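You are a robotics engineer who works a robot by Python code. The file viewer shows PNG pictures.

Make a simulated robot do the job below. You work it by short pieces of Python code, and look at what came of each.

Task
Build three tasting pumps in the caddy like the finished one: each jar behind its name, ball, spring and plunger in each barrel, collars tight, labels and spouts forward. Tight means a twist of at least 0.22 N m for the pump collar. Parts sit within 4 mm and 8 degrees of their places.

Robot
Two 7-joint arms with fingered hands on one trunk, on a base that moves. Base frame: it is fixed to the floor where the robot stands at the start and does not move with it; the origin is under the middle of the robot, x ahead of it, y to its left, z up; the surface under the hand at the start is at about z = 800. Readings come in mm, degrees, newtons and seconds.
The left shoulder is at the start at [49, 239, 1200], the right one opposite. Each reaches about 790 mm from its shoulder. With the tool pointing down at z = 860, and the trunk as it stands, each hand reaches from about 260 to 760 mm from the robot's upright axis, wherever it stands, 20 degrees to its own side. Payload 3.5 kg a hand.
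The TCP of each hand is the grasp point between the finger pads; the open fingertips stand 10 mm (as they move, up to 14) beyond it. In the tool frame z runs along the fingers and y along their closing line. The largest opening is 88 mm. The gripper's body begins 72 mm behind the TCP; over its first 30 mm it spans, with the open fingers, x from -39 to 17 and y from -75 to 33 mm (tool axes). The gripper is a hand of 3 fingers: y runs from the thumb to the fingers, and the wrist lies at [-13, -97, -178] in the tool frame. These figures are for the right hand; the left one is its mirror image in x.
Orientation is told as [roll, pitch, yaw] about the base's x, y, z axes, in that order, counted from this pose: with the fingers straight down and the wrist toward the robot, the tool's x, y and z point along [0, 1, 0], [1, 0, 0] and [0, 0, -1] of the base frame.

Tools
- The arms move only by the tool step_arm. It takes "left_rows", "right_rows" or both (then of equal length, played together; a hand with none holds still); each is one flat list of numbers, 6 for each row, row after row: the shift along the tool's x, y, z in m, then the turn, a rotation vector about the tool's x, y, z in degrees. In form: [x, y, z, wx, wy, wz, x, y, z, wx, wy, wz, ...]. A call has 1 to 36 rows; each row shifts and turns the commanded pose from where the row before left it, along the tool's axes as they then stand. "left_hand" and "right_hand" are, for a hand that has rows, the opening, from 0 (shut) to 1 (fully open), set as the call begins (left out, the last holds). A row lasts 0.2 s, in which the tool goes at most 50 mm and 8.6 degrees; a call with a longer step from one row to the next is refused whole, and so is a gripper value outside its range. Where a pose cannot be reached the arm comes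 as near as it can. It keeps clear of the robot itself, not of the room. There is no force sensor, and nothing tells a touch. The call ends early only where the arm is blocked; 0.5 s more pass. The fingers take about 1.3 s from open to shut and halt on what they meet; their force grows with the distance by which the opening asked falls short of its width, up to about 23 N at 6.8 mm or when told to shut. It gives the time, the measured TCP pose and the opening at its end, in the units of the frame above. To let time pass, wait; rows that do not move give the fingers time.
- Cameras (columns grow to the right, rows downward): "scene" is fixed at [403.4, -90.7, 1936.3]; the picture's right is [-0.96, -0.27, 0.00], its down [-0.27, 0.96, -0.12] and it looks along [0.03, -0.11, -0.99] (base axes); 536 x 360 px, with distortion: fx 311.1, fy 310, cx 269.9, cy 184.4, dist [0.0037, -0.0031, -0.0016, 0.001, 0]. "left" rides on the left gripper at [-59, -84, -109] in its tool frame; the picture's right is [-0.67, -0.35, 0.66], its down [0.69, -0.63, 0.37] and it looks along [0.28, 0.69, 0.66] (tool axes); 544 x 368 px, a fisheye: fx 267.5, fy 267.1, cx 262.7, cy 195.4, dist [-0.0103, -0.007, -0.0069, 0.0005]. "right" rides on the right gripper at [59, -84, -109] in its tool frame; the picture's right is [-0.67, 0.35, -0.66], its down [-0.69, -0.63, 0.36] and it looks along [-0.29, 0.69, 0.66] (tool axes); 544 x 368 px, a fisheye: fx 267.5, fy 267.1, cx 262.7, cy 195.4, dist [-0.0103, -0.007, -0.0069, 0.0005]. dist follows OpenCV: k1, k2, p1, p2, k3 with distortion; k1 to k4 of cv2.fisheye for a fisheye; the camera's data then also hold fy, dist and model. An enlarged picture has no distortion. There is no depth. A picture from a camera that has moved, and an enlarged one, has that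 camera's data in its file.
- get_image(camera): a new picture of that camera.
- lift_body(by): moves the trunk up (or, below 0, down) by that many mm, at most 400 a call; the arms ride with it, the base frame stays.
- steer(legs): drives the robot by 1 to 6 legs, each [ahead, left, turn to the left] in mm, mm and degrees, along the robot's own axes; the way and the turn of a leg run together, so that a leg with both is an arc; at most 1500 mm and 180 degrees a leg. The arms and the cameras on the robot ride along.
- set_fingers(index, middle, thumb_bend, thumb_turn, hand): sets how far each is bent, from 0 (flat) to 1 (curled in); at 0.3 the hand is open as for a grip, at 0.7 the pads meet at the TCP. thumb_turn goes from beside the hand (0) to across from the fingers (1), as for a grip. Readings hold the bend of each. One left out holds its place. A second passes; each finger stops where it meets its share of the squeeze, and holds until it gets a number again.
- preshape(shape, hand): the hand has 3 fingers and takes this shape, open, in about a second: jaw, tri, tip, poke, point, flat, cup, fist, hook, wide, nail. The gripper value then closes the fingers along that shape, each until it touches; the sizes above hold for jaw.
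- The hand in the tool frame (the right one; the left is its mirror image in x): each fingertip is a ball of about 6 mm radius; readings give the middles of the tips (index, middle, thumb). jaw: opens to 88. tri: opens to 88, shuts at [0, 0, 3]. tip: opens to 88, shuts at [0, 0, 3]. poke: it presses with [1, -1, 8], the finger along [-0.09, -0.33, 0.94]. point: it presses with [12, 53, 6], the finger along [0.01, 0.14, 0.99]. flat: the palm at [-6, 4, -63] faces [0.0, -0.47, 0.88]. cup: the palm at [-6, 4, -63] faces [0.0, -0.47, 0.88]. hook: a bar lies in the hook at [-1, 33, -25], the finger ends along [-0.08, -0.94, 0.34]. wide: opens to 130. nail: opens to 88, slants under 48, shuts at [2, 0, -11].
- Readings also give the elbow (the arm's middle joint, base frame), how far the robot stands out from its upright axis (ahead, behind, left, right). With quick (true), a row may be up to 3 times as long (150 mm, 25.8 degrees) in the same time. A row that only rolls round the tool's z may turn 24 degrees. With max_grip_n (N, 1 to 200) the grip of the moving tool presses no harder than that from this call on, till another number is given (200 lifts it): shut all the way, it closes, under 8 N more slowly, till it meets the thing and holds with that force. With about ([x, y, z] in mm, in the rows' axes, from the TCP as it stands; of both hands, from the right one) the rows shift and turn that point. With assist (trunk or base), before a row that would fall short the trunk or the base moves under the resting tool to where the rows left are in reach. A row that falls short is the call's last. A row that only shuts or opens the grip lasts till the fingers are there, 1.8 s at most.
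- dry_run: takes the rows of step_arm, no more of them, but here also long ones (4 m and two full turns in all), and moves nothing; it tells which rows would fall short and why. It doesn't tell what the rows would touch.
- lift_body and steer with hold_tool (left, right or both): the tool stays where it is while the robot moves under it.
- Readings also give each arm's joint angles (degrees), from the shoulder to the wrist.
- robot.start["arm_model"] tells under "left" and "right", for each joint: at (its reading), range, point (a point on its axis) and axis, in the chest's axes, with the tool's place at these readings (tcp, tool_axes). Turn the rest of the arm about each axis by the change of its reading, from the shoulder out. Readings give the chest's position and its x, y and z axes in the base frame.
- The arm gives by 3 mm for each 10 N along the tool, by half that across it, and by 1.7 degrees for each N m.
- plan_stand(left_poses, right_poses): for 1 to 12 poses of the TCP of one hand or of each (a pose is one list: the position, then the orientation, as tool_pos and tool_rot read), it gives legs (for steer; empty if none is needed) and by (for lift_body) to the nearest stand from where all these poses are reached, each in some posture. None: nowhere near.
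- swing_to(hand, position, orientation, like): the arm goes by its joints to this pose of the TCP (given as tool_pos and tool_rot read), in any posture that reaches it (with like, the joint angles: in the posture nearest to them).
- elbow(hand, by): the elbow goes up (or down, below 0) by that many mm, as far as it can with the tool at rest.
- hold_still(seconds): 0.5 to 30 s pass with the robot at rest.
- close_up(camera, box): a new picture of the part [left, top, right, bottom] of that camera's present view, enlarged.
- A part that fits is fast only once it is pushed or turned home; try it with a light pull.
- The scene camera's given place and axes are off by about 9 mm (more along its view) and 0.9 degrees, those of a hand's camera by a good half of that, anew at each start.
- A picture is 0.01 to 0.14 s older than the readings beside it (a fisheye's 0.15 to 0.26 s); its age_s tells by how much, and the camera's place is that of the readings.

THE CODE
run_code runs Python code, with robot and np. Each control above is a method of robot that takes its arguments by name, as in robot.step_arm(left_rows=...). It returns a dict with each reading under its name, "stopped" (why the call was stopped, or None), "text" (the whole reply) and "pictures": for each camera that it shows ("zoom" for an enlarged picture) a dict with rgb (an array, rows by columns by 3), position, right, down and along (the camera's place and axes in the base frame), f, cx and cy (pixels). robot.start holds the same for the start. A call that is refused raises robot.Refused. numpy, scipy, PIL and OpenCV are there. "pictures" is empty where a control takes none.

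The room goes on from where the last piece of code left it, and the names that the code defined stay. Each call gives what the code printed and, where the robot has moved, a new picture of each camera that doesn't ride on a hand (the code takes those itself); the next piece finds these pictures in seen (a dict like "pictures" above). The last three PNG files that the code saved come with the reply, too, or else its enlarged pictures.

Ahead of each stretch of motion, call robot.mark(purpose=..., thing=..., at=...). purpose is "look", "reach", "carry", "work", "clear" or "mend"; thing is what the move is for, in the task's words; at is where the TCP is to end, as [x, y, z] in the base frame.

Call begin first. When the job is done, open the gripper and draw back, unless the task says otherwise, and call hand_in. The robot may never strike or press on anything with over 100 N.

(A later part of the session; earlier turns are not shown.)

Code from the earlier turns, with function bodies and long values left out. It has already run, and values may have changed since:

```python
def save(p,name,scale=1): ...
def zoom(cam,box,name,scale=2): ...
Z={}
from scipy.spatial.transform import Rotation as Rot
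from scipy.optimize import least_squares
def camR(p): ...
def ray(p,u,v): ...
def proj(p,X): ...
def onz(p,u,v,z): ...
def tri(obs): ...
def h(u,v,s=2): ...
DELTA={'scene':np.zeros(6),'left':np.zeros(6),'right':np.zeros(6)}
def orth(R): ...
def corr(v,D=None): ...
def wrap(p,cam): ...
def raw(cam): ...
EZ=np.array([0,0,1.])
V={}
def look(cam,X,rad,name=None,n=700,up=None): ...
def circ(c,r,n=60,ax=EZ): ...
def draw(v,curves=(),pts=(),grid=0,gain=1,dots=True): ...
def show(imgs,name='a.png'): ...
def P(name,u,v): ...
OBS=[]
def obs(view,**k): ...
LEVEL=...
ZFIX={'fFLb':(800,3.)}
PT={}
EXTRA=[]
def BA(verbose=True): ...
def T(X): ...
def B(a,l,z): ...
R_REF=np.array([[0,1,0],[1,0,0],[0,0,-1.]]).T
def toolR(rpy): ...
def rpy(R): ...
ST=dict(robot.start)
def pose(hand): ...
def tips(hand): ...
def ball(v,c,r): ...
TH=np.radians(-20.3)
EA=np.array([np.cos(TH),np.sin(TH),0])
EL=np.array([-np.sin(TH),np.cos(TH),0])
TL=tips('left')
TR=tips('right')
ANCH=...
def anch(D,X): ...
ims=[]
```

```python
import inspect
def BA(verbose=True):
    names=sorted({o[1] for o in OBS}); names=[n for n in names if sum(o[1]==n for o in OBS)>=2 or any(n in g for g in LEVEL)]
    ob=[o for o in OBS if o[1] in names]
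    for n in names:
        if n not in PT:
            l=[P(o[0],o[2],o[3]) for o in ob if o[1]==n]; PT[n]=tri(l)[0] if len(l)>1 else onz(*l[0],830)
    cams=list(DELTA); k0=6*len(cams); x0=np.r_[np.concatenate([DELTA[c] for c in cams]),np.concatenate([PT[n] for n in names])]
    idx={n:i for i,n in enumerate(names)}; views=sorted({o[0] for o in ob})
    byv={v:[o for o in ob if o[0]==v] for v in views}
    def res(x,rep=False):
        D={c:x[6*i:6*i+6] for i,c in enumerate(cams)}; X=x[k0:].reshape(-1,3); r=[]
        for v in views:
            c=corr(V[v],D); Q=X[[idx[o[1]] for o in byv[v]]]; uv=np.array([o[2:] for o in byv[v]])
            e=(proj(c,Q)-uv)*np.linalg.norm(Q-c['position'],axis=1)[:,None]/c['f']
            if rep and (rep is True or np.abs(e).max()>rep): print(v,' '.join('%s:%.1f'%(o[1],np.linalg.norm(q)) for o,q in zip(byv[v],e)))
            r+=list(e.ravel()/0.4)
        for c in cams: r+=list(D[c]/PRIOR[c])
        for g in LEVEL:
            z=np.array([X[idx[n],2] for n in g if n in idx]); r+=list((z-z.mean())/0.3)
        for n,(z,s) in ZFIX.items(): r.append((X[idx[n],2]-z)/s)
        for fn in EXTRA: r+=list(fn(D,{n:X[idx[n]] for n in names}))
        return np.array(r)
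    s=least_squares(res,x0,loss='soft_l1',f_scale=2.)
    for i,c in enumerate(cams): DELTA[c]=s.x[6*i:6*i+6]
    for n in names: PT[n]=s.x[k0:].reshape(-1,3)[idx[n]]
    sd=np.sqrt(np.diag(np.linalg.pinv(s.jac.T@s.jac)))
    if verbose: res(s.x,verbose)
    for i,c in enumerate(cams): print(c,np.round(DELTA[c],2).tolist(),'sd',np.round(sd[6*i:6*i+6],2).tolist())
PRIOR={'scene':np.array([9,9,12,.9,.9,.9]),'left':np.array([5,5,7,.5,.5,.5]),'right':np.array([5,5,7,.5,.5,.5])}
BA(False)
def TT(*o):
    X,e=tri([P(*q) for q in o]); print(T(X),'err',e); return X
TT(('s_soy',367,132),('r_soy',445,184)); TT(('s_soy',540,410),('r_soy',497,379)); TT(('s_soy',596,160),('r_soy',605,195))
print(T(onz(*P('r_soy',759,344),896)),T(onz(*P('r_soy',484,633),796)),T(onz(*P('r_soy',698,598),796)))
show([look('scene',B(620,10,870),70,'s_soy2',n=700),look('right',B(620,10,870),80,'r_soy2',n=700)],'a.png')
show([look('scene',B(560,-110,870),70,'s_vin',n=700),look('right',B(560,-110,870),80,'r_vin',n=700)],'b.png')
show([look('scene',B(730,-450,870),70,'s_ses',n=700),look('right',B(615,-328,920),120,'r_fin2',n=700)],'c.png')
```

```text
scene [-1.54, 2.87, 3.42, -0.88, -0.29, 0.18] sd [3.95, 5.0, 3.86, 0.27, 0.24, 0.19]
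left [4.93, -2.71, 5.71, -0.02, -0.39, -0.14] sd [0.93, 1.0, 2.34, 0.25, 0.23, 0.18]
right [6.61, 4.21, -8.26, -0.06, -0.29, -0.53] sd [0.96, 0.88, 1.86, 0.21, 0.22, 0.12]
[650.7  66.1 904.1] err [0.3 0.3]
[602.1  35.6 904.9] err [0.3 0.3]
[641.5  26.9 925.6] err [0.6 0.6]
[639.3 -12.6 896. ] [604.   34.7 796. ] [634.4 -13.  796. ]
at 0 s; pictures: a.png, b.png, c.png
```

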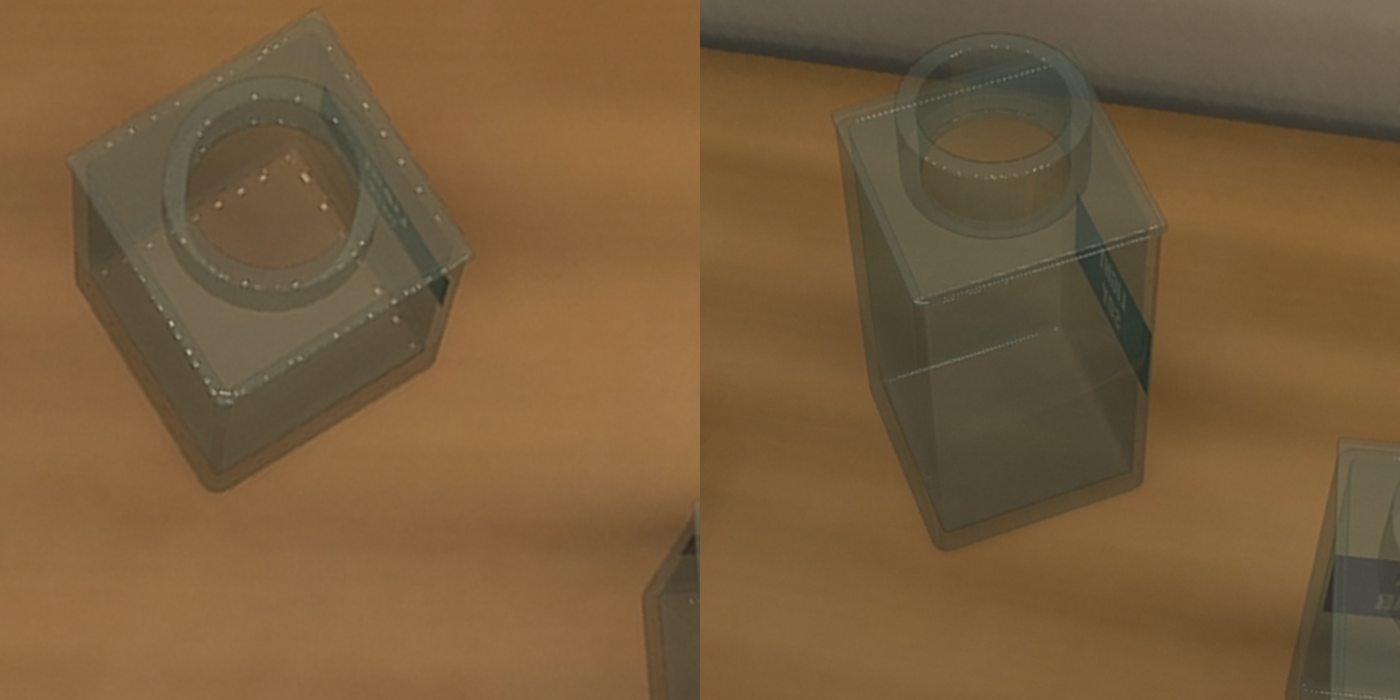

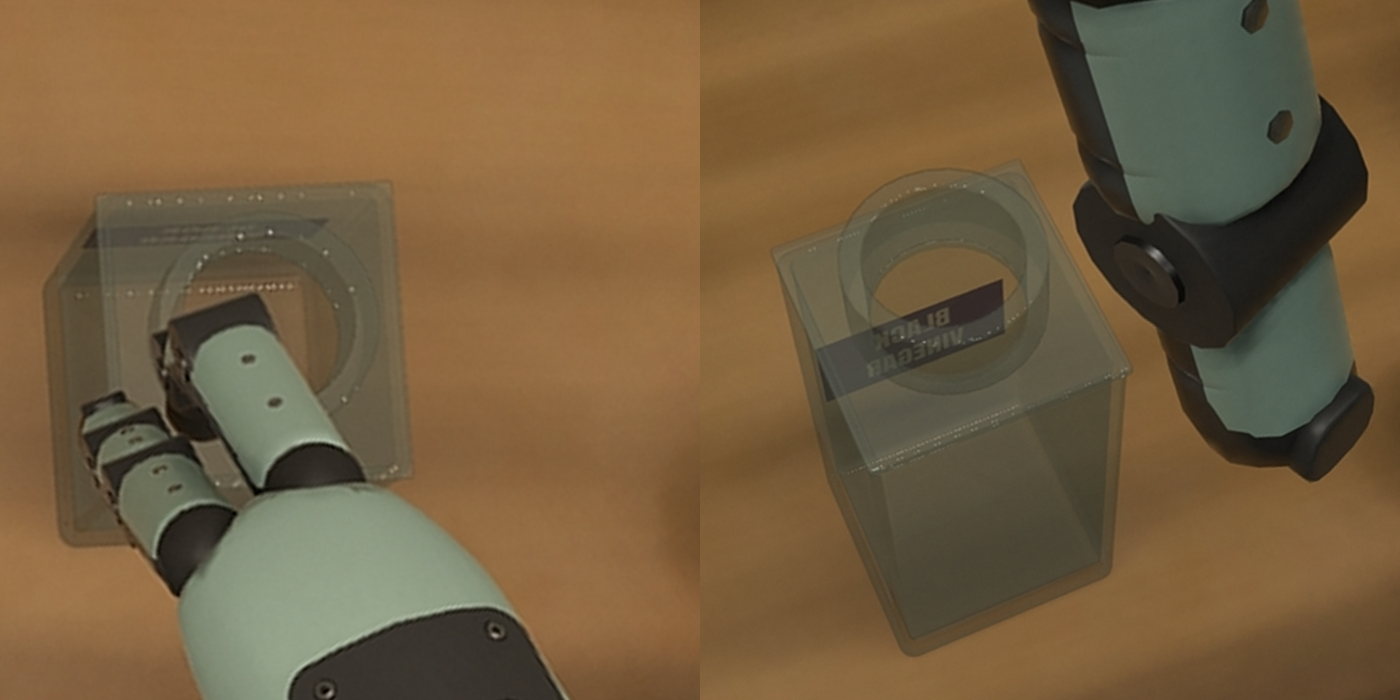

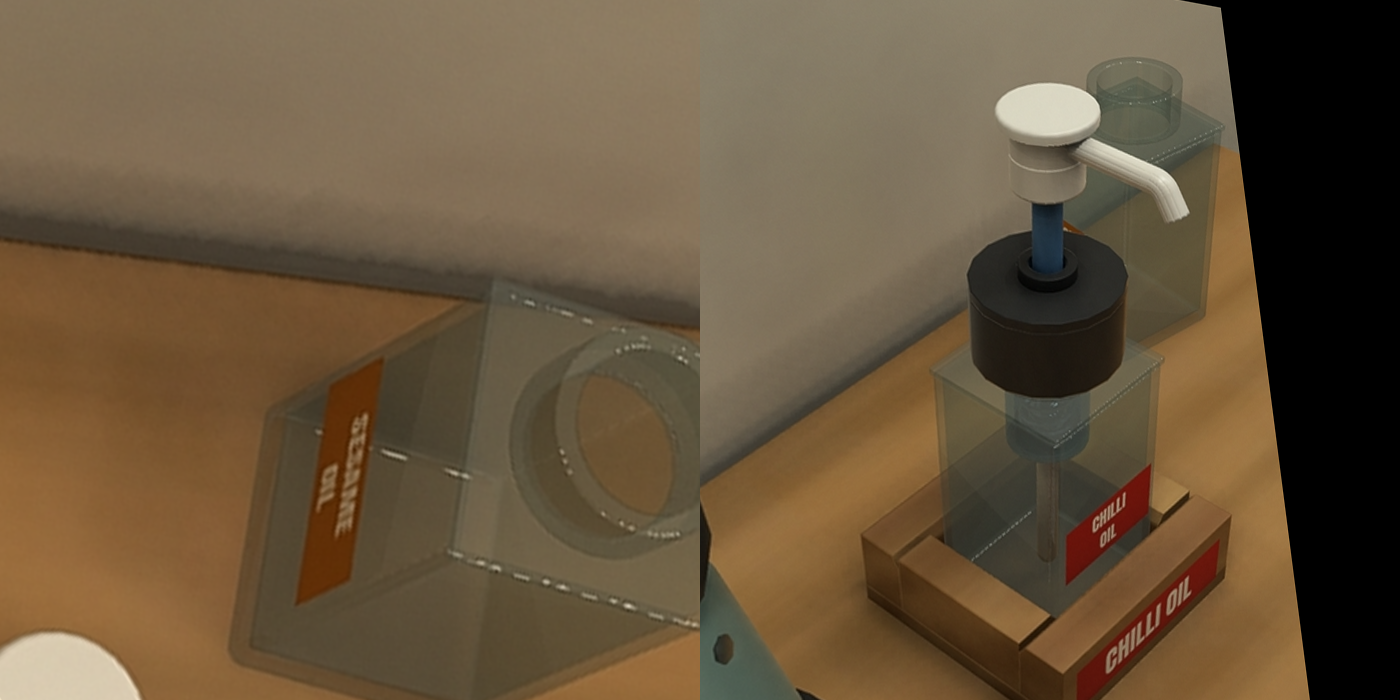

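```python
np.set_printoptions(precision=1,suppress=True,linewidth=160)
def sqfit(C):
    C=np.array(C); return C.mean(0)
a=[TT(('s_soy2',66,160),('r_soy2',132,112)),TT(('s_soy2',222,402),('r_soy2',220,304)),TT(('s_soy2',475,256),('r_soy2',467,227)),onz(*P('s_soy2',317,8),904.5)]
print('soy',T(np.mean(a,0)),[np.linalg.norm(a[i]-a[i-1]) for i in range(4)], np.degrees(np.arctan2(*T(a[2]-a[1]+a[3]-a[0])[[1,0]])))
b=[TT(('s_vin',95,194),('r_vin',70,250)),onz(*P('r_vin',173,474),904.5),TT(('s_vin',414,477),('r_vin',432,372)),TT(('s_vin',394,180),('r_vin',320,158))]
print('vin',T(np.mean(b,0)),[np.linalg.norm(b[i]-b[i-1]) for i in range(4)], np.degrees(np.arctan2(*T(b[0]-b[1]+b[3]-b[2])[[1,0]])))
V['s4']=wrap(Z['s4'],'scene')
c=[onz(*P('s4',*h(*q)),904.5) for q in [(302,266),(481,445),(674,267),(484,89)]]
print('ses',T(np.mean(c,0)),[np.linalg.norm(c[i]-c[i-1]) for i in range(4)], np.degrees(np.arctan2(*T(c[0]-c[3]+c[1]-c[2])[[1,0]])))
TT(('s4',*h(674,267)),('r_fin2',525,126))
def sq(c,w,yaw,z=None):
    c=np.array(c,float).copy()
    if z is not None: c[2]=z
    e1=np.cos(np.radians(yaw))*EA+np.sin(np.radians(yaw))*EL; e2=np.cross(EZ,e1)
    return np.array([c+w/2*(i*e1+j*e2) for i,j in [(1,1),(1,-1),(-1,-1),(-1,1),(1,1)]])
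def at(c,z): c=np.array(c,float).copy(); c[2]=z; return c
soy=np.mean(a,0); F=PT['fhead']
show([draw(V['r_soy2'],[sq(soy,57,-58,904.5),sq(soy,57,-58,796),circ(at(soy,926),20.5),circ(at(soy,926),16.5)]),
 draw(V['r_fin2'],[circ(at(F,1014),15.5),circ(at(F,990),11.5),circ(at(F,952),25),circ(at(F,922),25),circ(at(F,957),9),sq(F,57,0,910)],gain=1.5)],'a.png')
show([look('left',B(600,178,900),60,'l_b1',n=700),look('right',B(600,178,900),60,'r_b1',n=700)],'b.png')
show([look('left',B(535,195,845),50,'l_p1',n=700),look('right',B(535,195,845),50,'r_p1',n=700)],'c.png')
```

```text
[650.2  66.2 905.8] err [0.6 0.6]
[603.3  35.5 902.4] err [0.7 0.7]
[631.9 -13.2 905. ] err [0.4 0.4]
soy [641.7  26.6 904.4] [np.float64(57.45284090313133), np.float64(56.121189056021386), np.float64(56.51175756630884), np.float64(58.393029631026934)] -58.3723545042648
[584.2 -55.1 905.3] err [0.4 0.4]
[ 530.5 -117.2  904.4] err [0. 0.]
[ 588.4 -113.3  905.7] err [0.2 0.2]
vin [557.4 -86.5 905. ] [np.float64(58.30568057724978), np.float64(57.98972197769995), np.float64(57.006857460338075), np.float64(58.01068081301577)] 4.525290127721211
ses [ 704.3 -488.1  904.5] [np.float64(57.52138922310975), np.float64(56.89845760812873), np.float64(59.15768962687646), np.float64(58.62949774807181)] 80.50825484599818
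[ 670.6 -511.4  905.4] err [0.4 0.4]
at 0 s; pictures: a.png, b.png, c.png
```

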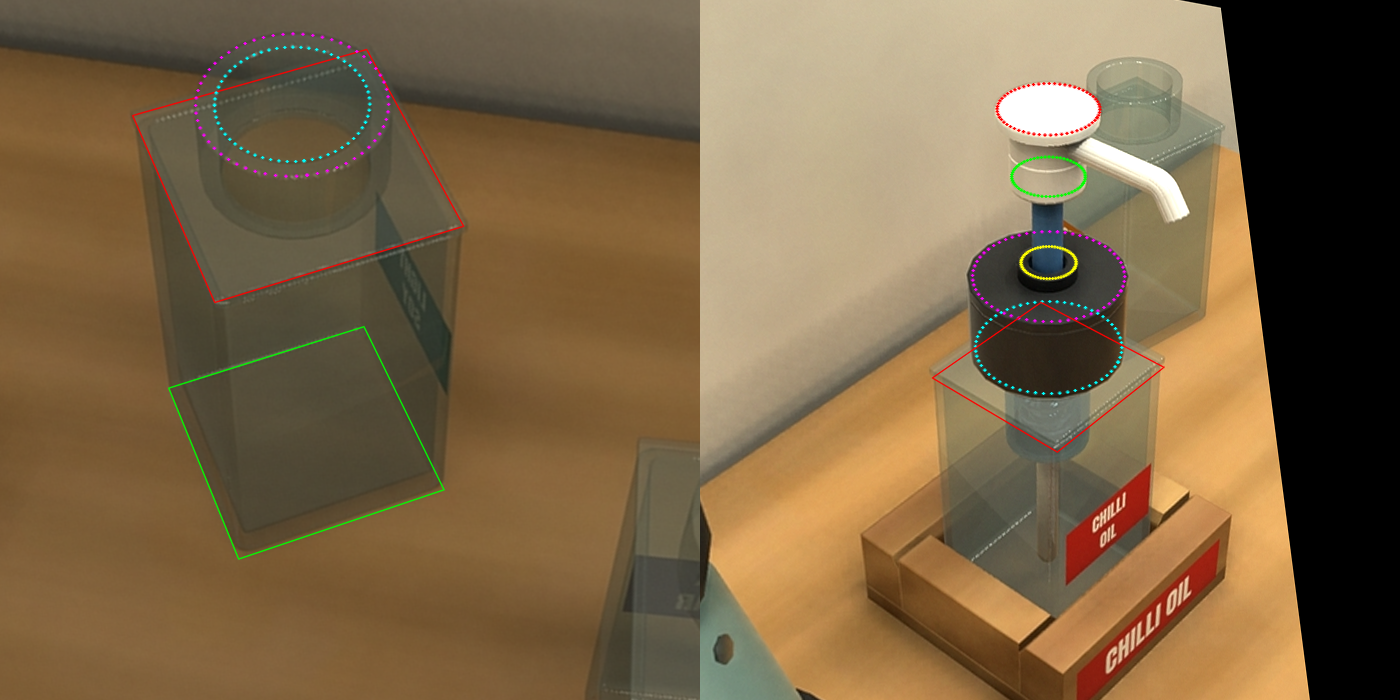

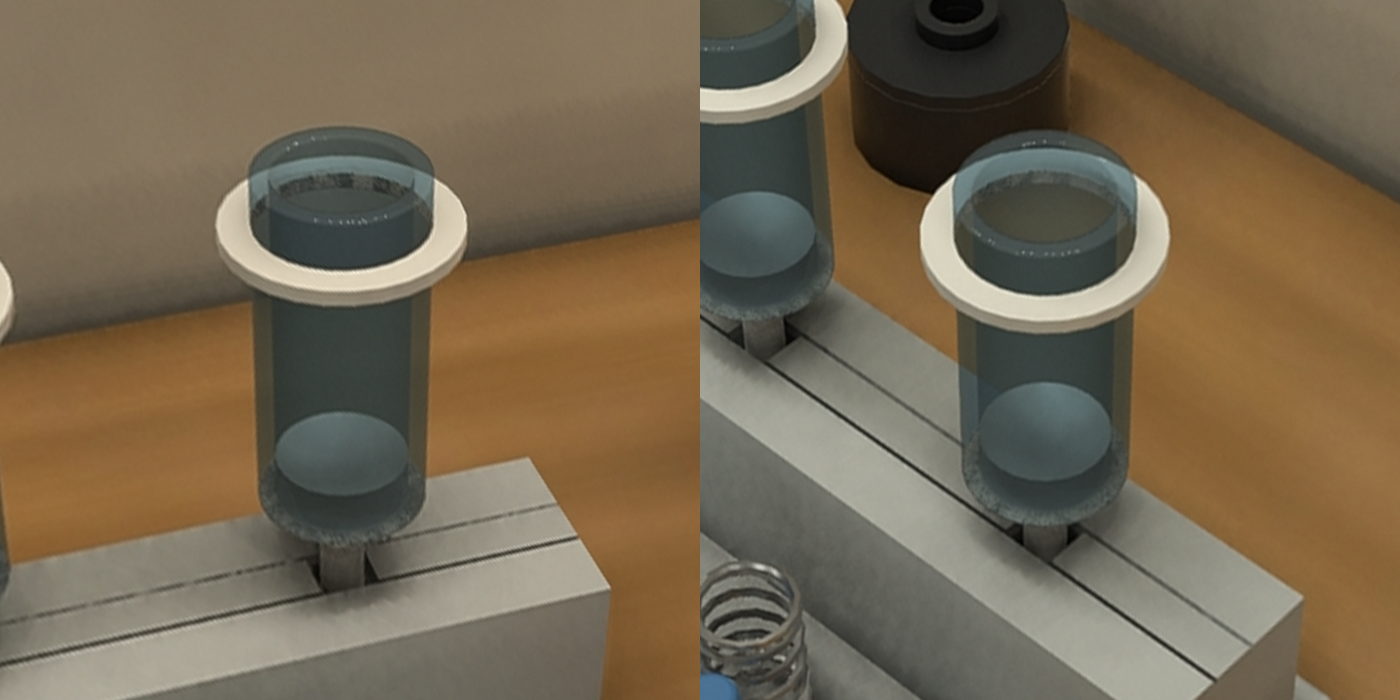

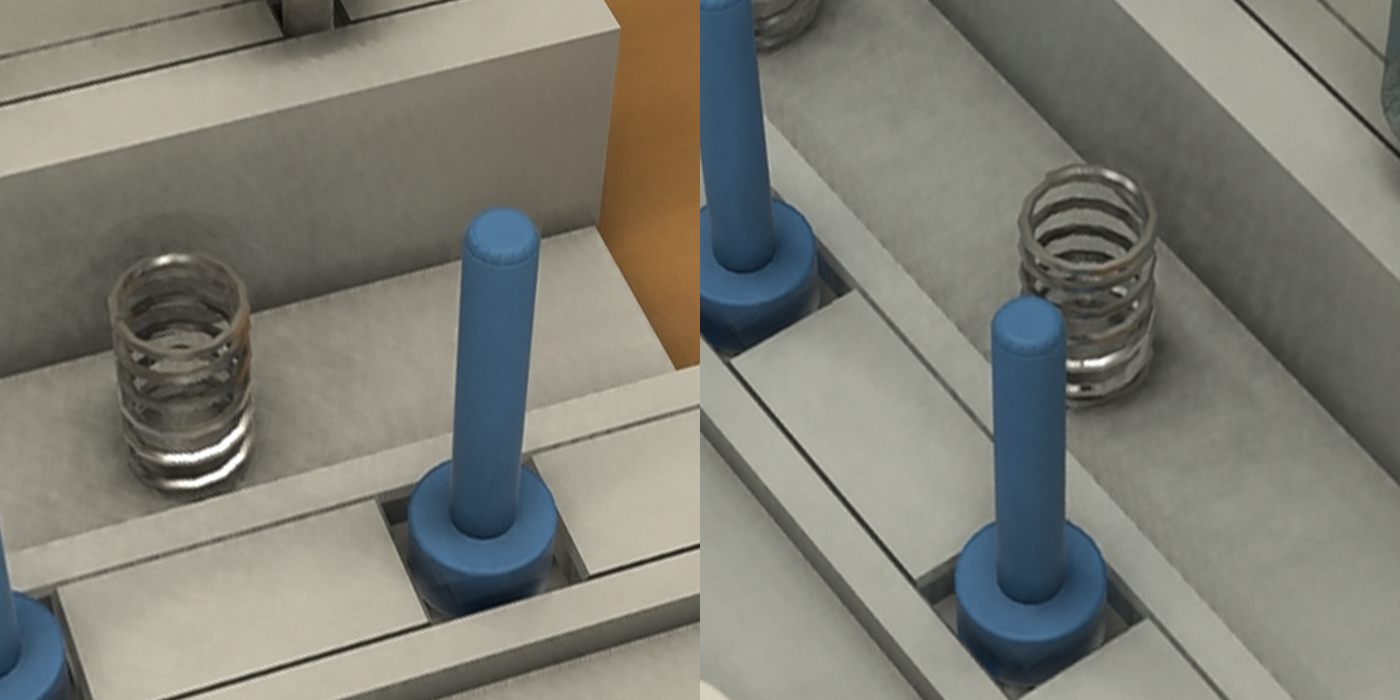

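```python
def mm(view,X,px): c=corr(V[view]); return px*np.linalg.norm(X-c['position'])/c['f']
X=TT(('l_b1',342,226),('r_b1',345,239)); print('flange dia',mm('l_b1',X,250),mm('r_b1',X,248))
X=TT(('l_b1',342,174),('r_b1',345,194)); print('barrel od',mm('l_b1',X,184),mm('r_b1',X,184),'id',mm('l_b1',X,146))
X=TT(('l_b1',342,453),('r_b1',345,431)); print('floor',mm('l_b1',X,131))
X=TT(('l_b1',342,492),('r_b1',345,467)); print('bottom; tube',mm('l_b1',X,46))
X=TT(('l_p1',502,235),('r_p1',328,322)); print('stem',mm('l_p1',X,77),mm('r_p1',X,73))
X=TT(('l_p1',483,515),('r_p1',330,574)); print('piston',mm('l_p1',X,149),mm('r_p1',X,150))
X=TT(('l_p1',180,308),('r_p1',388,215)); print('spring',mm('l_p1',X,140),mm('r_p1',X,136))
X=TT(('l_p1',597,226),('r_rack',803,731)); print('tray floor')
for n in PT: print(n,T(PT[n]),end='; ')
show([look('left',B(310,255,825),40,'l_ball',n=700,up=EA),look('scene',B(310,255,825),40,'s_ball',n=700)],'a.png')
show([look('left',B(375,305,825),40,'l_sp3',n=700,up=EA),look('scene',B(375,305,825),40,'s_sp3',n=700)],'b.png')
show([look('right',B(440,180,820),45,'r_h1',n=700),look('right',B(320,150,815),60,'r_ball',n=700)],'c.png')
```

```text
[600.2 179.2 925.2] err [0. 0.]
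flange dia 41.16964721382826 40.941607389128535
[600.2 179.2 935.2] err [0.1 0.1]
barrel od 29.842979215904684 29.908151547305017 id 23.679755247402632
[600.3 179.4 877.6] err [0.2 0.2]
floor 23.28757441069503
[600.3 179.3 868.4] err [0. 0.]
bottom; tube 8.303376346700995
[519.9 179.5 879.2] err [0.3 0.3]
stem 10.029439215946459 9.560628643310752
[519.8 179.5 818.5] err [0.5 0.5]
piston 22.22760514065947 21.850813783674692
[556.2 214.7 839.4] err [0.7 0.7]
spring 20.792987064576486 20.3067065143375
[580.4 134.7 804.9] err [0.8 0.8]
tray floor
brBR [620.3 134.3 850.2]; brFL [580.  375.7 850.4]; brFR [579.6 134.5 850.6]; cBL [464.7  68.1 833.8]; cBR [ 465.3 -262.5  833.8]; cFL [364.4  67.6 833.7]; cFR [ 366.  -263.2  833.8]; colA [ 531.5 -234.7  834.8]; colC [714.1 312.3 834.8]; d1BL [444.3 -14.7 833.8]; d1BR [444.3 -63.9 833.8]; d1FL [384.7 -15.  833.8]; d1FR [384.6 -64.  833.8]; fFL [ 565.  -278.1  833.9]; fFLb [ 566.8 -279.   796.4]; fFR [ 565.9 -377.6  833.7]; fhead [ 615.2 -327.6 1014. ]; g1 [369.  180.  816.1]; g2 [368.9 255.2 816. ]; g3 [369.  330.5 816.1]; h1 [454.5 179.5 830.1]; h2 [454.4 254.9 830. ]; h3 [454.5 330.5 830.1]; p1 [519.6 179.6 880.4]; p2 [519.7 255.2 880.2]; p3 [519.6 330.2 880.3]; prBR [540.3 134.2 812.1]; prFL [499.7 375.6 812.2]; prFR [500.2 134.3 812.2];
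at 0 s; pictures: a.png, b.png, c.png
```

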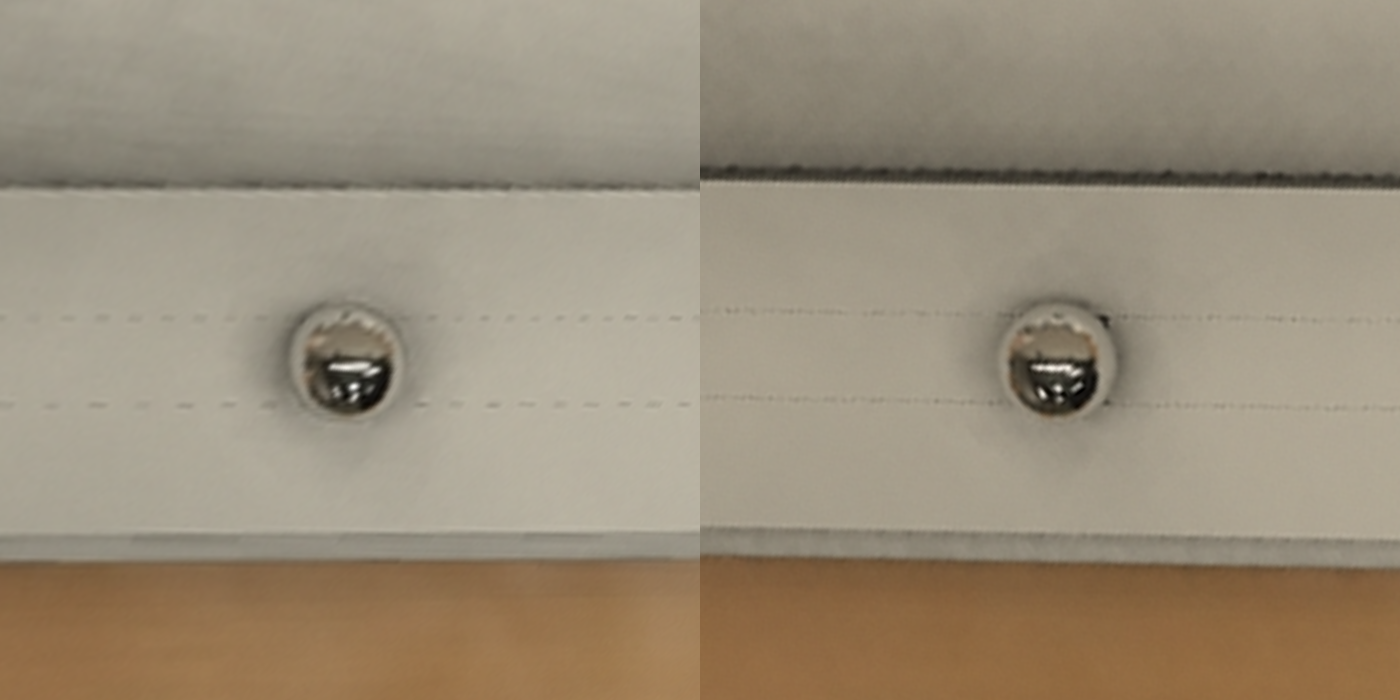

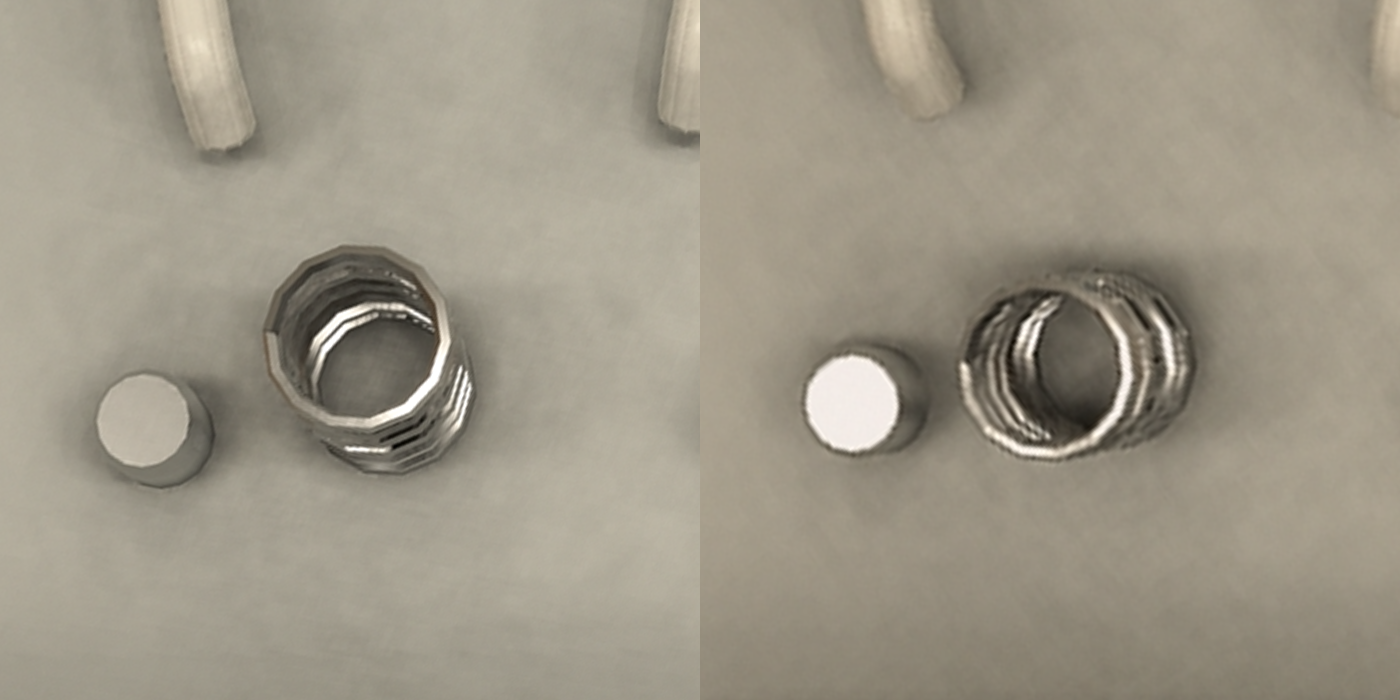

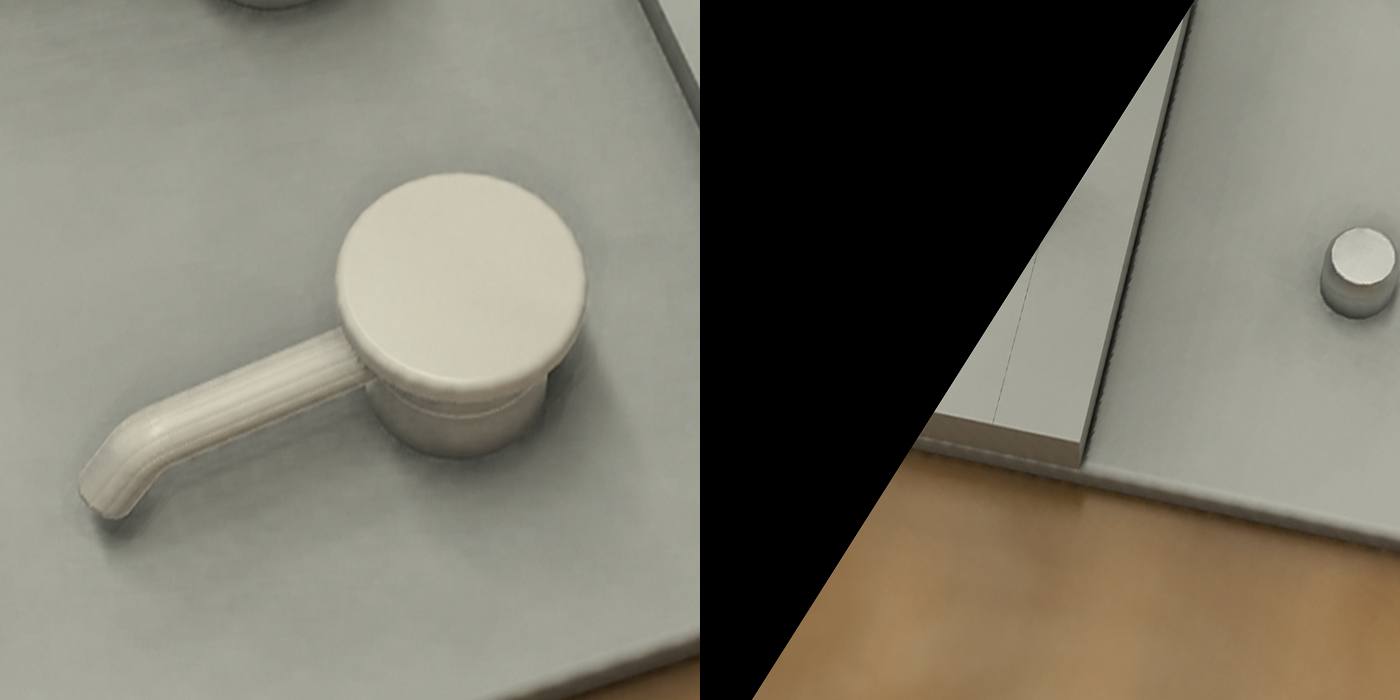

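```python
def rel(p0,R0,p1,R1):
    return list(R0.T@(p1-p0)/1000)+list(Rot.from_matrix(R0.T@R1).as_rotvec(degrees=True))
def rows_of(hand,poses,start=None):
    p,R=start or pose(hand); out=[]
    for q,Q in poses: out+=rel(p,R,q,Q); p,R=q,Q
    return [float(x) for x in out]
def Yb(yaw): return toolR([0,0,yaw])
def dry(hand,poses):
    try: return robot.dry_run(**{hand+'_rows':rows_of(hand,poses)})
    except robot.Refused as e: return {'text':'REF '+str(e)}
r=dry('right',[(np.array([557,-86,950.]),Yb(0))]+[(np.array([557,-86,895.]),Yb(y)) for y in range(0,-130,-15)])
print(r)
r=dry('right',[(np.array([415,-98,950.]),Yb(0))]+[(np.array([415,-98,940.]),Yb(y)) for y in range(0,181,15)])
print(r['text'])
```

```text
{'stopped': None, 'text': "right hand would fall short: row 9, 10 (row 9: the arm would meet the robot's body; short by 0.0 mm and 8.0 degrees; the last pose is in reach with the trunk moved by -150.0 mm; with assist the robot looks for a place from which the rows are in reach)\nright fingertips at the last pose, as now bent (base frame): [[537.0, -130.0, 894.0], [524.0, -124.0, 893.0], [582.0, -42.0, 895.0]]", 'right hand would fall short': "row 9, 10 (row 9: the arm would meet the robot's body; short by 0.0 mm and 8.0 degrees; the last pose is in reach with the trunk moved by -150.0 mm; with assist the robot looks for a place from which the rows are in reach)", 'right fingertips at the last pose, as now bent (base frame)': [[537.0, -130.0, 894.0], [524.0, -124.0, 893.0], [582.0, -42.0, 895.0]], 'pictures': {}}
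every row is in reach
right fingertips at the last pose, as now bent (base frame): [[366.0, -102.0, 939.0], [365.0, -88.0, 938.0], [465.0, -97.0, 940.0]]
at 0 s; pictures: scene
```

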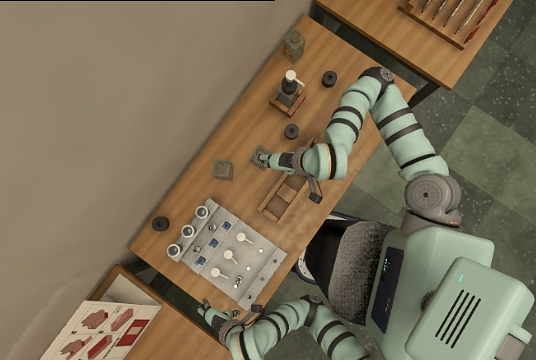

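```python
def yawrange(hand,p,y0=0):
    out=[]
    for sg in (-1,1):
        ys=list(range(y0,y0+sg*200,sg*12)); r=dry(hand,[(np.array(p,float)+[0,0,60],Yb(y0))]+[(np.array(p,float),Yb(y)) for y in ys])
        s=r.get(hand+' hand would fall short')
        if s is None: out.append(str(ys[-1])+'+')
        else:
            import re; k=int(re.search(r'row (\d+)',s).group(1)); out.append(str(ys[k-3] if k>2 else None)+' ['+s.split(':',1)[1][:45]+']')
    return out
for n,p in dict(soy=[642,27,895],vin=[557,-86,895],ses=[704,-488,895],k1=[415,18,940],k2=[415,-98,940],k3=[415,-213,940],k3low=[415,-213,900],colA=[531,-235,822],colB=[525,-480,822]).items(): print('R',n,yawrange('right',p))
for n,p in dict(soy=[642,27,895],k1=[415,18,960],k2=[415,-98,960],k3=[415,-213,960],k3hi=[415,-213,1080],ball=[309,180,822],ball3=[309,330,822],spr=[556,215,835],bar=[600,330,930],colC=[714,312,822]).items(): print('L',n,yawrange('left',p,-20))
```

```text
R soy ['-24 [ the arm is stretched; short by 2.0 mm and 8.]', '60 [ the arm is stretched; short by 2.0 mm and 11]']
R vin ["-96 [ the arm would meet the robot's body; short b]", '120 [ the arm is stretched; short by 1.0 mm and 4.]']
R ses ['None [ the arm is stretched; short by 26.0 mm and 0]', 'None [ the arm is stretched; short by 26.0 mm and 0]']
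R k1 ["-36 [ the arm would meet the robot's body; short b]", '192+']
R k2 ["-36 [ the arm would meet the robot's body; short b]", '192+']
R k3 ["-60 [ the arm would meet the robot's body; short b]", '192+']
R k3low ["-72 [ the arm would meet the robot's body; short b]", '192+']
R colA ['-132 [ joint 7 at its end (1 is at the shoulder); s]', '132 [ the arm is stretched; short by 2.0 mm and 9.]']
R colB ['-132 [ the arm is stretched; short by 3.0 mm and 8.]', '60 [ the arm is stretched; short by 2.0 mm and 6.]']
L soy ['-68 [ the arm is stretched; short by 1.0 mm and 8.]', '40 [ the arm is stretched; short by 1.0 mm and 5.]']
L k1 ['-188 [ joint 5 at its end (1 is at the shoulder); s]', "40 [ the arm would meet the robot's body; short b]"]
L k2 ["-200 [ the arm would meet the robot's body; short b]", "40 [ the arm would meet the robot's body; short b]"]
L k3 ["None [ the arm would meet the robot's body; short b]", "None [ the arm would meet the robot's body; short b]"]
L k3hi ['None [ the arm would meet the other arm; short by 5]', 'None [ the arm would meet the other arm; short by 5]']
L ball ["None [ the arm would meet the robot's body; short b]", "None [ the arm would meet the robot's body; short b]"]
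L ball3 ['-212+', "112 [ the arm would meet the robot's body; short b]"]
L spr ['-116 [ the arm is stretched; short by 1.0 mm and 9.]', '124 [ joint 7 at its end (1 is at the shoulder); s]']
L bar ['-80 [ the arm is stretched; short by 2.0 mm and 4.]', '124 [ the arm is stretched; short by 2.0 mm and 13]']
L colC ['None [ the arm is stretched; short by 13.0 mm and 1]', 'None [ the arm is stretched; short by 13.0 mm and 1]']
at 0 s; pictures: scene
```

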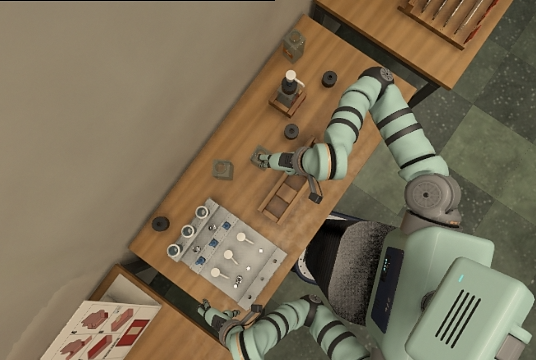

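```python
def dry2(lp,rp):
    n=max(len(lp),len(rp)); lp=lp+[lp[-1]]*(n-len(lp)); rp=rp+[rp[-1]]*(n-len(rp))
    try: r=robot.dry_run(left_rows=rows_of('left',lp),right_rows=rows_of('right',rp))
    except robot.Refused as e: return 'REF '+str(e)
    return ' | '.join(l for l in r['text'].split('\n') if 'fingertips' not in l)
A=lambda *x: np.array(x,float)
park=[(A(420,-480,1100),Yb(20))]
for name,src in dict(ball=A(309,180,822)).items():
  for y in (-40,-60,-80,-100):
    print(name,y,dry2([(src+[60,0,120],Yb(y)),(src+[0,0,100],Yb(y)),(src,Yb(y))],park))
for y in (-30,-45,-60,-75,-90):
    print('k3',y,dry2([(A(450,150,1050),Yb(y)),(A(415,0,1060),Yb(y)),(A(415,-213,1080),Yb(y)),(A(415,-213,940),Yb(y))],park))
print(dry2([pose('left')],[(A(704,-488,895),Yb(-10))]))
print(dry2([(A(714,312,825),Yb(0))],park))
def tp(a,l,z,y): return [float(x) for x in B(a,l,z)]+[0,0,y-20.3]
for lp,rp in [([tp(309,180,822,-60),tp(714,312,825,0),tp(415,-213,940,-60),tp(415,-213,1080,-60)],[tp(704,-488,895,-10),tp(642,27,895,32),tp(415,-213,940,0),tp(415,18,940,0)])]:
    try: print(robot.plan_stand(left_poses=lp,right_poses=rp)['text'])
    except Exception as e: print(e)
```

```text
ball -40 left hand would fall short: row 2 (row 2: joint 4 at its end (1 is at the shoulder); short by 17.0 mm and 0.0 degrees; another posture of the arm reaches the last pose; with assist the robot looks for a place from which the rows are in reach)
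ball -60 every row is in reach
ball -80 every row is in reach
ball -100 every row is in reach
k3 -30 every row is in reach
k3 -45 every row is in reach
k3 -60 every row is in reach
k3 -75 every row is in reach
k3 -90 every row is in reach
right hand would fall short: row 1 (row 1: the arm is stretched; short by 30.0 mm and 1.0 degrees; the last pose is in reach with the trunk moved by -150.0 mm; with assist the robot looks for a place from which the rows are in reach)
left hand would fall short: row 1 (row 1: the arm is stretched; short by 14.0 mm and 0.0 degrees; the last pose is in reach with the trunk moved by -100.0 mm; with assist the robot looks for a place from which the rows are in reach)
legs: None
by: None
at 0 s; pictures: scene
```

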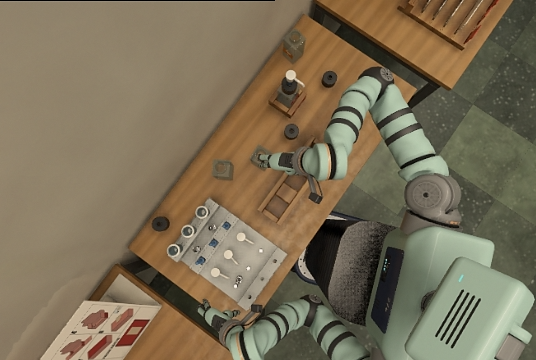

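```python
print('far edge',T(onz(*P('s1',*h(5,318)),798)),T(onz(*P('s_ses',0,240),798)),T(onz(*P('s_ses',480,298),798)),T(onz(*P('r_soy2',0,48),798)),T(onz(*P('r_soy2',699,140),798)))
print('colB',T(onz(*P('s3',*h(666,369)),834.8)))
print('ball2');X=TT(('l_ball',348,362),('s_ball',356,362)); print(mm('l_ball',X,120))
print('spring3');X=TT(('l_sp3',357,337),('s_sp3',348,374)); print(T(onz(*P('l_sp3',357,337),839)))
print('spring2',T(onz(*P('s_rack',314,470),839)),'spring1',T(onz(*P('s_rack',643,462),839)))
def Y(y,pitch=0,roll=0): return toolR([roll,pitch,y+np.degrees(TH)])
def tb(a,l,z,y): return (B(a,l,z),Y(y))
lready=[tb(380,230,1000,-50)]
print('ses',dry2(lready,[tb(690,-480,1060,-9.5),tb(704,-488,960,-9.5),tb(704,-488,893,-9.5),tb(690,-488,1000,-9.5),tb(450,-450,1000,40),tb(415,-213,1000,90),tb(415,-213,900,90)]))
for l in (18,-98,-213):
  print('vin',l,dry2(lready,[tb(557,-86,1000,-40),tb(557,-86,960,-85.5),tb(557,-86,893,-85.5),tb(557,-86,1000,-85.5),tb(500,-86,1000,0),tb(415,l,1000,90),tb(415,l,900,90)]))
  print('soy',l,dry2(lready,[tb(600,0,1000,60),tb(642,27,960,121.6),tb(642,27,893,121.6),tb(642,27,1000,121.6),tb(500,0,1000,60),tb(415,l,1000,0),tb(415,l,900,0)]))
```

```text
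far edge [762.4 454.6 798. ] [ 765.9 -403.6  798. ] [ 766.9 -515.7  798. ] [763.6 146.7 798. ] [765.5 -68.2 798. ]
colB [ 533.9 -480.3  834.8]
ball2
[308.3 255.  821.1] err [0.1 0.1]
13.901109327772271
spring3
[372.9 301.7 842. ] err [0.4 0.4]
[373.7 302.5 839. ]
spring2 [555.1 307.1 839. ] spring1 [556.1 214.2 839. ]
ses every row is in reach
vin 18 right hand would fall short: row 2, 3, 4 (row 2: joint 3, 7 at its end (1 is at the shoulder); short by 6.0 mm and 6.0 degrees; another posture of the arm reaches the last pose; with assist the robot looks for a place from which the rows are in reach)
soy 18 right hand would fall short: row 3, 4 (row 3: the arm is stretched; short by 56.0 mm and 0.0 degrees; another posture of the arm reaches the last pose; with assist the robot looks for a place from which the rows are in reach)
vin -98 right hand would fall short: row 2, 3, 4 (row 2: joint 3, 7 at its end (1 is at the shoulder); short by 6.0 mm and 6.0 degrees; another posture of the arm reaches the last pose; with assist the robot looks for a place from which the rows are in reach)
soy -98 right hand would fall short: row 3, 4, 6, 7 (row 3: the arm is stretched; short by 56.0 mm and 0.0 degrees; another posture of the arm reaches the last pose; with assist the robot looks for a place from which the rows are in reach)
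vin -213 right hand would fall short: row 2, 3, 4 (row 2: joint 3, 7 at its end (1 is at the shoulder); short by 6.0 mm and 6.0 degrees; another posture of the arm reaches the last pose; with assist the robot looks for a place from which the rows are in reach)
soy -213 right hand would fall short: row 3, 4, 6, 7 (row 3: the arm is stretched; short by 56.0 mm and 0.0 degrees; another posture of the arm reaches the last pose; with assist the robot looks for a place from which the rows are in reach)
at 0 s; pictures: scene
```

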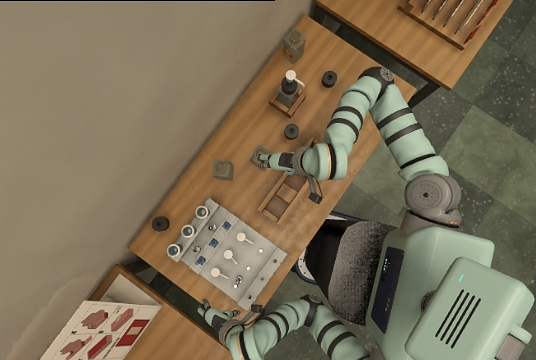

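```python
def line(p,q,n=2): return np.linspace(p,q,n)
v=look('scene',B(770,950,0),400,'s_gap',n=700); w=look('scene',B(770,-1000,0),400,'s_gap2',n=700); 
u=look('left',B(770,600,400),300,'l_gap',n=700)
cv=lambda l0,l1:[line(B(a,l0,0),B(a,l1,0)) for a in (765,785,805)]
show([draw(v,cv(600,1400),gain=2.5),draw(w,cv(-600,-1400),gain=2.5)],'a.png')
```

```text
at 0 s; pictures: a.png
```

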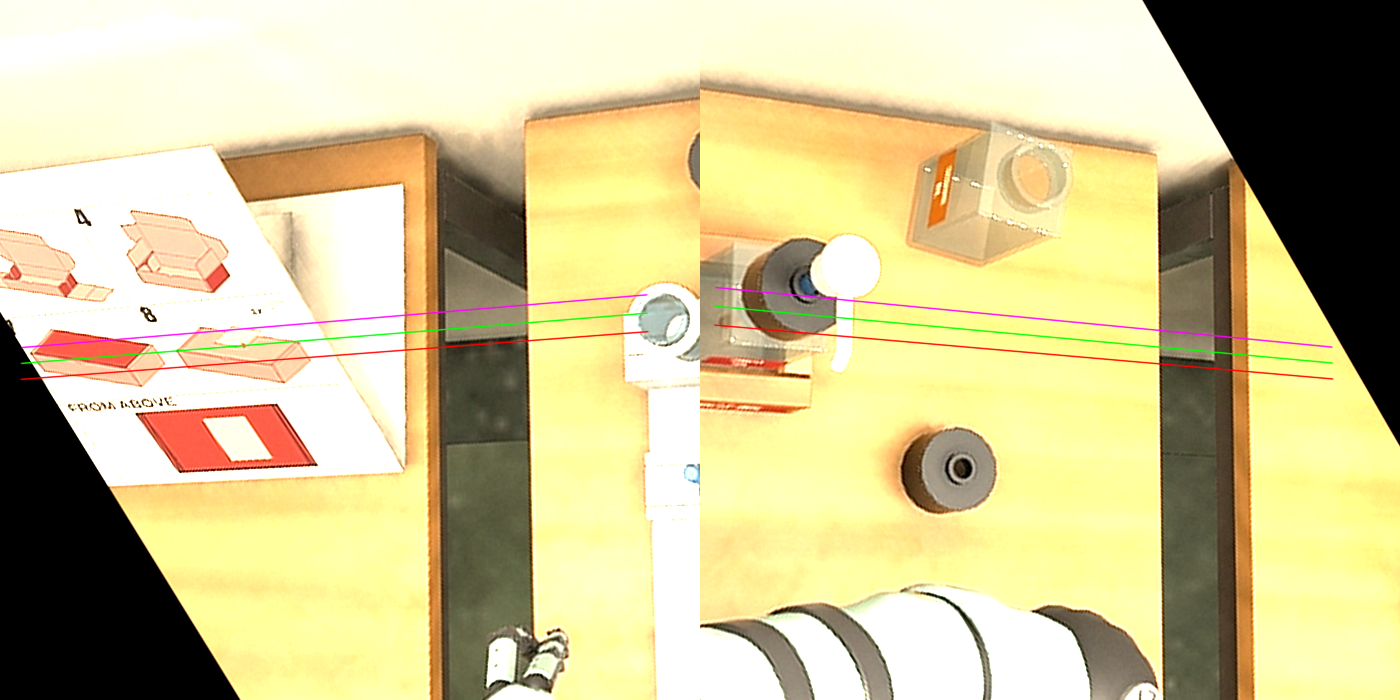

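```python
# poses are 6-vectors in the table frame: a, l, z, yaw, pitch, roll (pitch/roll in the yawed frame)
RT=Rot.from_euler('z',np.degrees(TH),degrees=True).as_matrix()
def W(a,l,z,yaw,pitch=0,roll=0): return np.array([a,l,z,yaw,pitch,roll],float)
def w2p(w): return B(*w[:3]),toolR([w[5],w[4],w[3]+np.degrees(TH)])
def p2w(p,R,near=0):
    r=rpy(R); y=r[2]-np.degrees(TH); y=near+((y-near+180)%360-180); return np.r_[T(p),y,r[1],r[0]]
CMD={hd:p2w(pose(hd)[0],toolR([0,0,0])) for hd in ('left','right')}
def meas(hd): return p2w(*pose(hd),near=CMD[hd][3])
def upd(r):
    for k,v in r.items():
        if k not in('pictures',): ST[k]=v
    if r.get('stopped'): print('STOPPED:',r['stopped'])
    return r
def status(*hs):
    for hd in hs or ('left','right'):
        print(hd,'meas',meas(hd),'err',np.round(meas(hd)-CMD[hd],2).tolist(),'w',ST[hd+'_width'],'elbow',T(ST[hd+'_elbow']),'tips',ST[hd+'_fingertips'])
def plan(w0,wps,v=40,om=8.,blend=40,acc=14.,endv=None):
    "wps: list of pose or (pose, speed mm/row); returns a list of poses, one per row"
    pts=[np.array(w0,float)]; sp=[]
    for q in wps:
        if isinstance(q,tuple): pts.append(np.array(q[0],float)); sp.append(q[1])
        else: pts.append(np.array(q,float)); sp.append(v)
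    def ln(d): return max(np.linalg.norm(d[:3]),np.linalg.norm(d[3:])*v/om,1e-6)
    L=[ln(pts[i+1]-pts[i]) for i in range(len(sp))]
    D=[pts[0]];S=[sp[0]]
    def seg(p,q,s):
        n=max(1,int(ln(q-p)/0.5))
        for k in range(1,n+1): D.append(p+(q-p)*k/n); S.append(s)
    for i in range(len(sp)):
        if i<len(sp)-1:
            bl=blend[i] if isinstance(blend,(list,tuple)) else blend
            b0=min(bl,L[i]*0.5); b1=min(bl,L[i+1]*0.5)
            p=pts[i+1]-(pts[i+1]-pts[i])*b0/L[i]; q=pts[i+1]+(pts[i+2]-pts[i+1])*b1/L[i+1]
            seg(D[-1],p,sp[i]); n=max(2,int(b0+b1)*2)
            for t in np.linspace(0,1,n+1)[1:]: D.append((1-t)**2*p+2*t*(1-t)*pts[i+1]+t*t*q); S.append(sp[i]*(1-t)+sp[i+1]*t)
        else: seg(D[-1],pts[-1],sp[i])
    D=np.array(D); dd=np.diff(D,axis=0); ds=np.array([ln(d) for d in dd]); vm=np.array(S,float); vm[0]=3; vm[-1]=endv or 2
    for i in range(1,len(vm)): vm[i]=min(vm[i],np.sqrt(vm[i-1]**2+2*acc*ds[i-1]))
    for i in range(len(vm)-2,-1,-1): vm[i]=min(vm[i],np.sqrt(vm[i+1]**2+2*acc*ds[i]))
    t=np.r_[0,np.cumsum(ds/((vm[1:]+vm[:-1])/2))]; n=max(1,int(np.ceil(t[-1])))
    tt=np.linspace(0,t[-1],n+1)[1:]
    return [np.array([np.interp(x,t,D[:,k]) for k in range(6)]) for x in tt]
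def mkrows(hd,ws,w0=None): return rows_of(hd,[w2p(w) for w in ws],w2p(CMD[hd] if w0 is None else w0))
def play(left=None,right=None,lh=None,rh=None,dry=False,**kw):
    P_={k:list(x) for k,x in (('left',left),('right',right)) if x is not None}; n=max(len(x) for x in P_.values())
    for k in P_: P_[k]+=[P_[k][-1]]*(n-len(P_[k]))
    if dry:
        st=int(np.ceil(n/36)); a={k+'_rows':mkrows(k,x[::-1][::st][::-1]) for k,x in P_.items()}
        t=robot.dry_run(**a)['text']; print('dry',n,'rows (every %d):'%st,' | '.join(l for l in t.split('\n') if 'fingertips' not in l)); return 'every row is in reach' in t
    for i in range(0,n,36):
        a={k+'_rows':mkrows(k,x[i:i+36]) for k,x in P_.items()}
        if i==0:
            if lh is not None: a['left_hand']=float(lh)
            if rh is not None: a['right_hand']=float(rh)
        r=upd(robot.step_arm(**a,**kw))
        for k,x in P_.items(): CMD[k]=x[i:i+36][-1].copy()
        extra=[l for l in r['text'].split('\n') if not l.startswith(('left_','right_','clock','trunk travel','robot x','stands out','chest'))]
        if extra: print(extra)
        if r.get('stopped'): break
    return r
def go(hd,wps,g=None,dry=False,check=True,pk={},**kw):
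    ws=plan(CMD[hd],wps,**pk); a={hd:ws,hd[0]+'h':g}
    if dry or check:
        ok=play(**a,dry=True)
        if dry or not ok: return None
    return play(**a,**kw)
def grip(hd,g,n=1,**kw): return play(**{hd:[CMD[hd]]*n,hd[0]+'h':g},**kw)
def mark(p,t,w): robot.mark(purpose=p,thing=t,at=[round(float(x),1) for x in B(*w[:3])])
status()
rp=plan(CMD['right'],[W(640,-440,1080,-9.5),W(700,-488,990,-9.5)],blend=80)
lp=plan(CMD['left'],[W(400,230,1030,-50)])
play(lp,rp,dry=True); print(len(lp),len(rp))
```

```text
left meas [ 374.5  355.  1009.6   20.3    0.1    0.1] err [0.0, 0.0, 0.0, 0.0, 0.1, 0.1] w 87.8 elbow [146.6 219.4 958.1] tips [[-4.5, 48.4, 1.6], [8.9, 49.2, 3.1], [0.0, -49.4, 1.6]]
right meas [ 465.5  -58.8 1116.1   20.3    0.1    0.1] err [0.0, 0.0, 0.0, 0.0, 0.1, 0.1] w 87.6 elbow [ 387.3 -360.2 1171. ] tips [[5.3, 49.5, 2.1], [-9.4, 49.7, 3.6], [0.0, -50.4, 1.2]]
dry 16 rows (every 1): every row is in reach
12 16
at 0 s; pictures: scene
```

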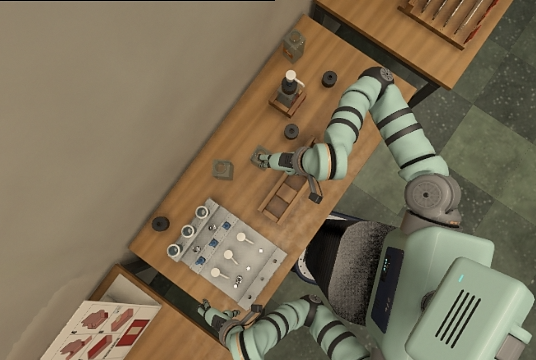

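```python
rp=plan(CMD['right'],[W(640,-440,1080,-9.5),W(700,-488,985,-9.5)],blend=80)
lp=plan(CMD['left'],[W(375,220,1020,-50)])
if play(lp,rp,dry=True):
    mark('reach','sesame oil jar',rp[-1]); r=play(lp,rp,rh=0.86); status()
    show([look('left',B(365,-100,815),130,'l_names',n=900),look('right',B(704,-488,880),70,'r_ses',n=900)],'a.png')
    show([raw('left'),raw('right')],'b.png')
```

```text
dry 16 rows (every 1): every row is in reach
["left joints allow a turn about the tool's z of: [80.0, -90.0]", "right joints allow a turn about the tool's z of: [80.0, -30.0]"]
left meas [ 371.9  220.6 1022.2  -49.7    0.     0. ] err [-3.14, 0.61, 2.2, 0.3, 0.0, 0.0] w 87.8 elbow [ 123.4  429.  1028.7] tips [[-4.5, 48.4, 1.6], [8.9, 49.2, 3.1], [0.0, -49.4, 1.6]]
right meas [ 700.  -489.5  984.7   -9.3   -0.2    0. ] err [0.02, -1.54, -0.3, 0.2, -0.2, 0.0] w 75.0 elbow [ 333.3 -400.  1093.1] tips [[4.3, 43.8, 3.0], [-8.6, 43.9, 2.6], [0.2, -44.5, 3.4]]
at 6 s; pictures: scene, a.png, b.png
```

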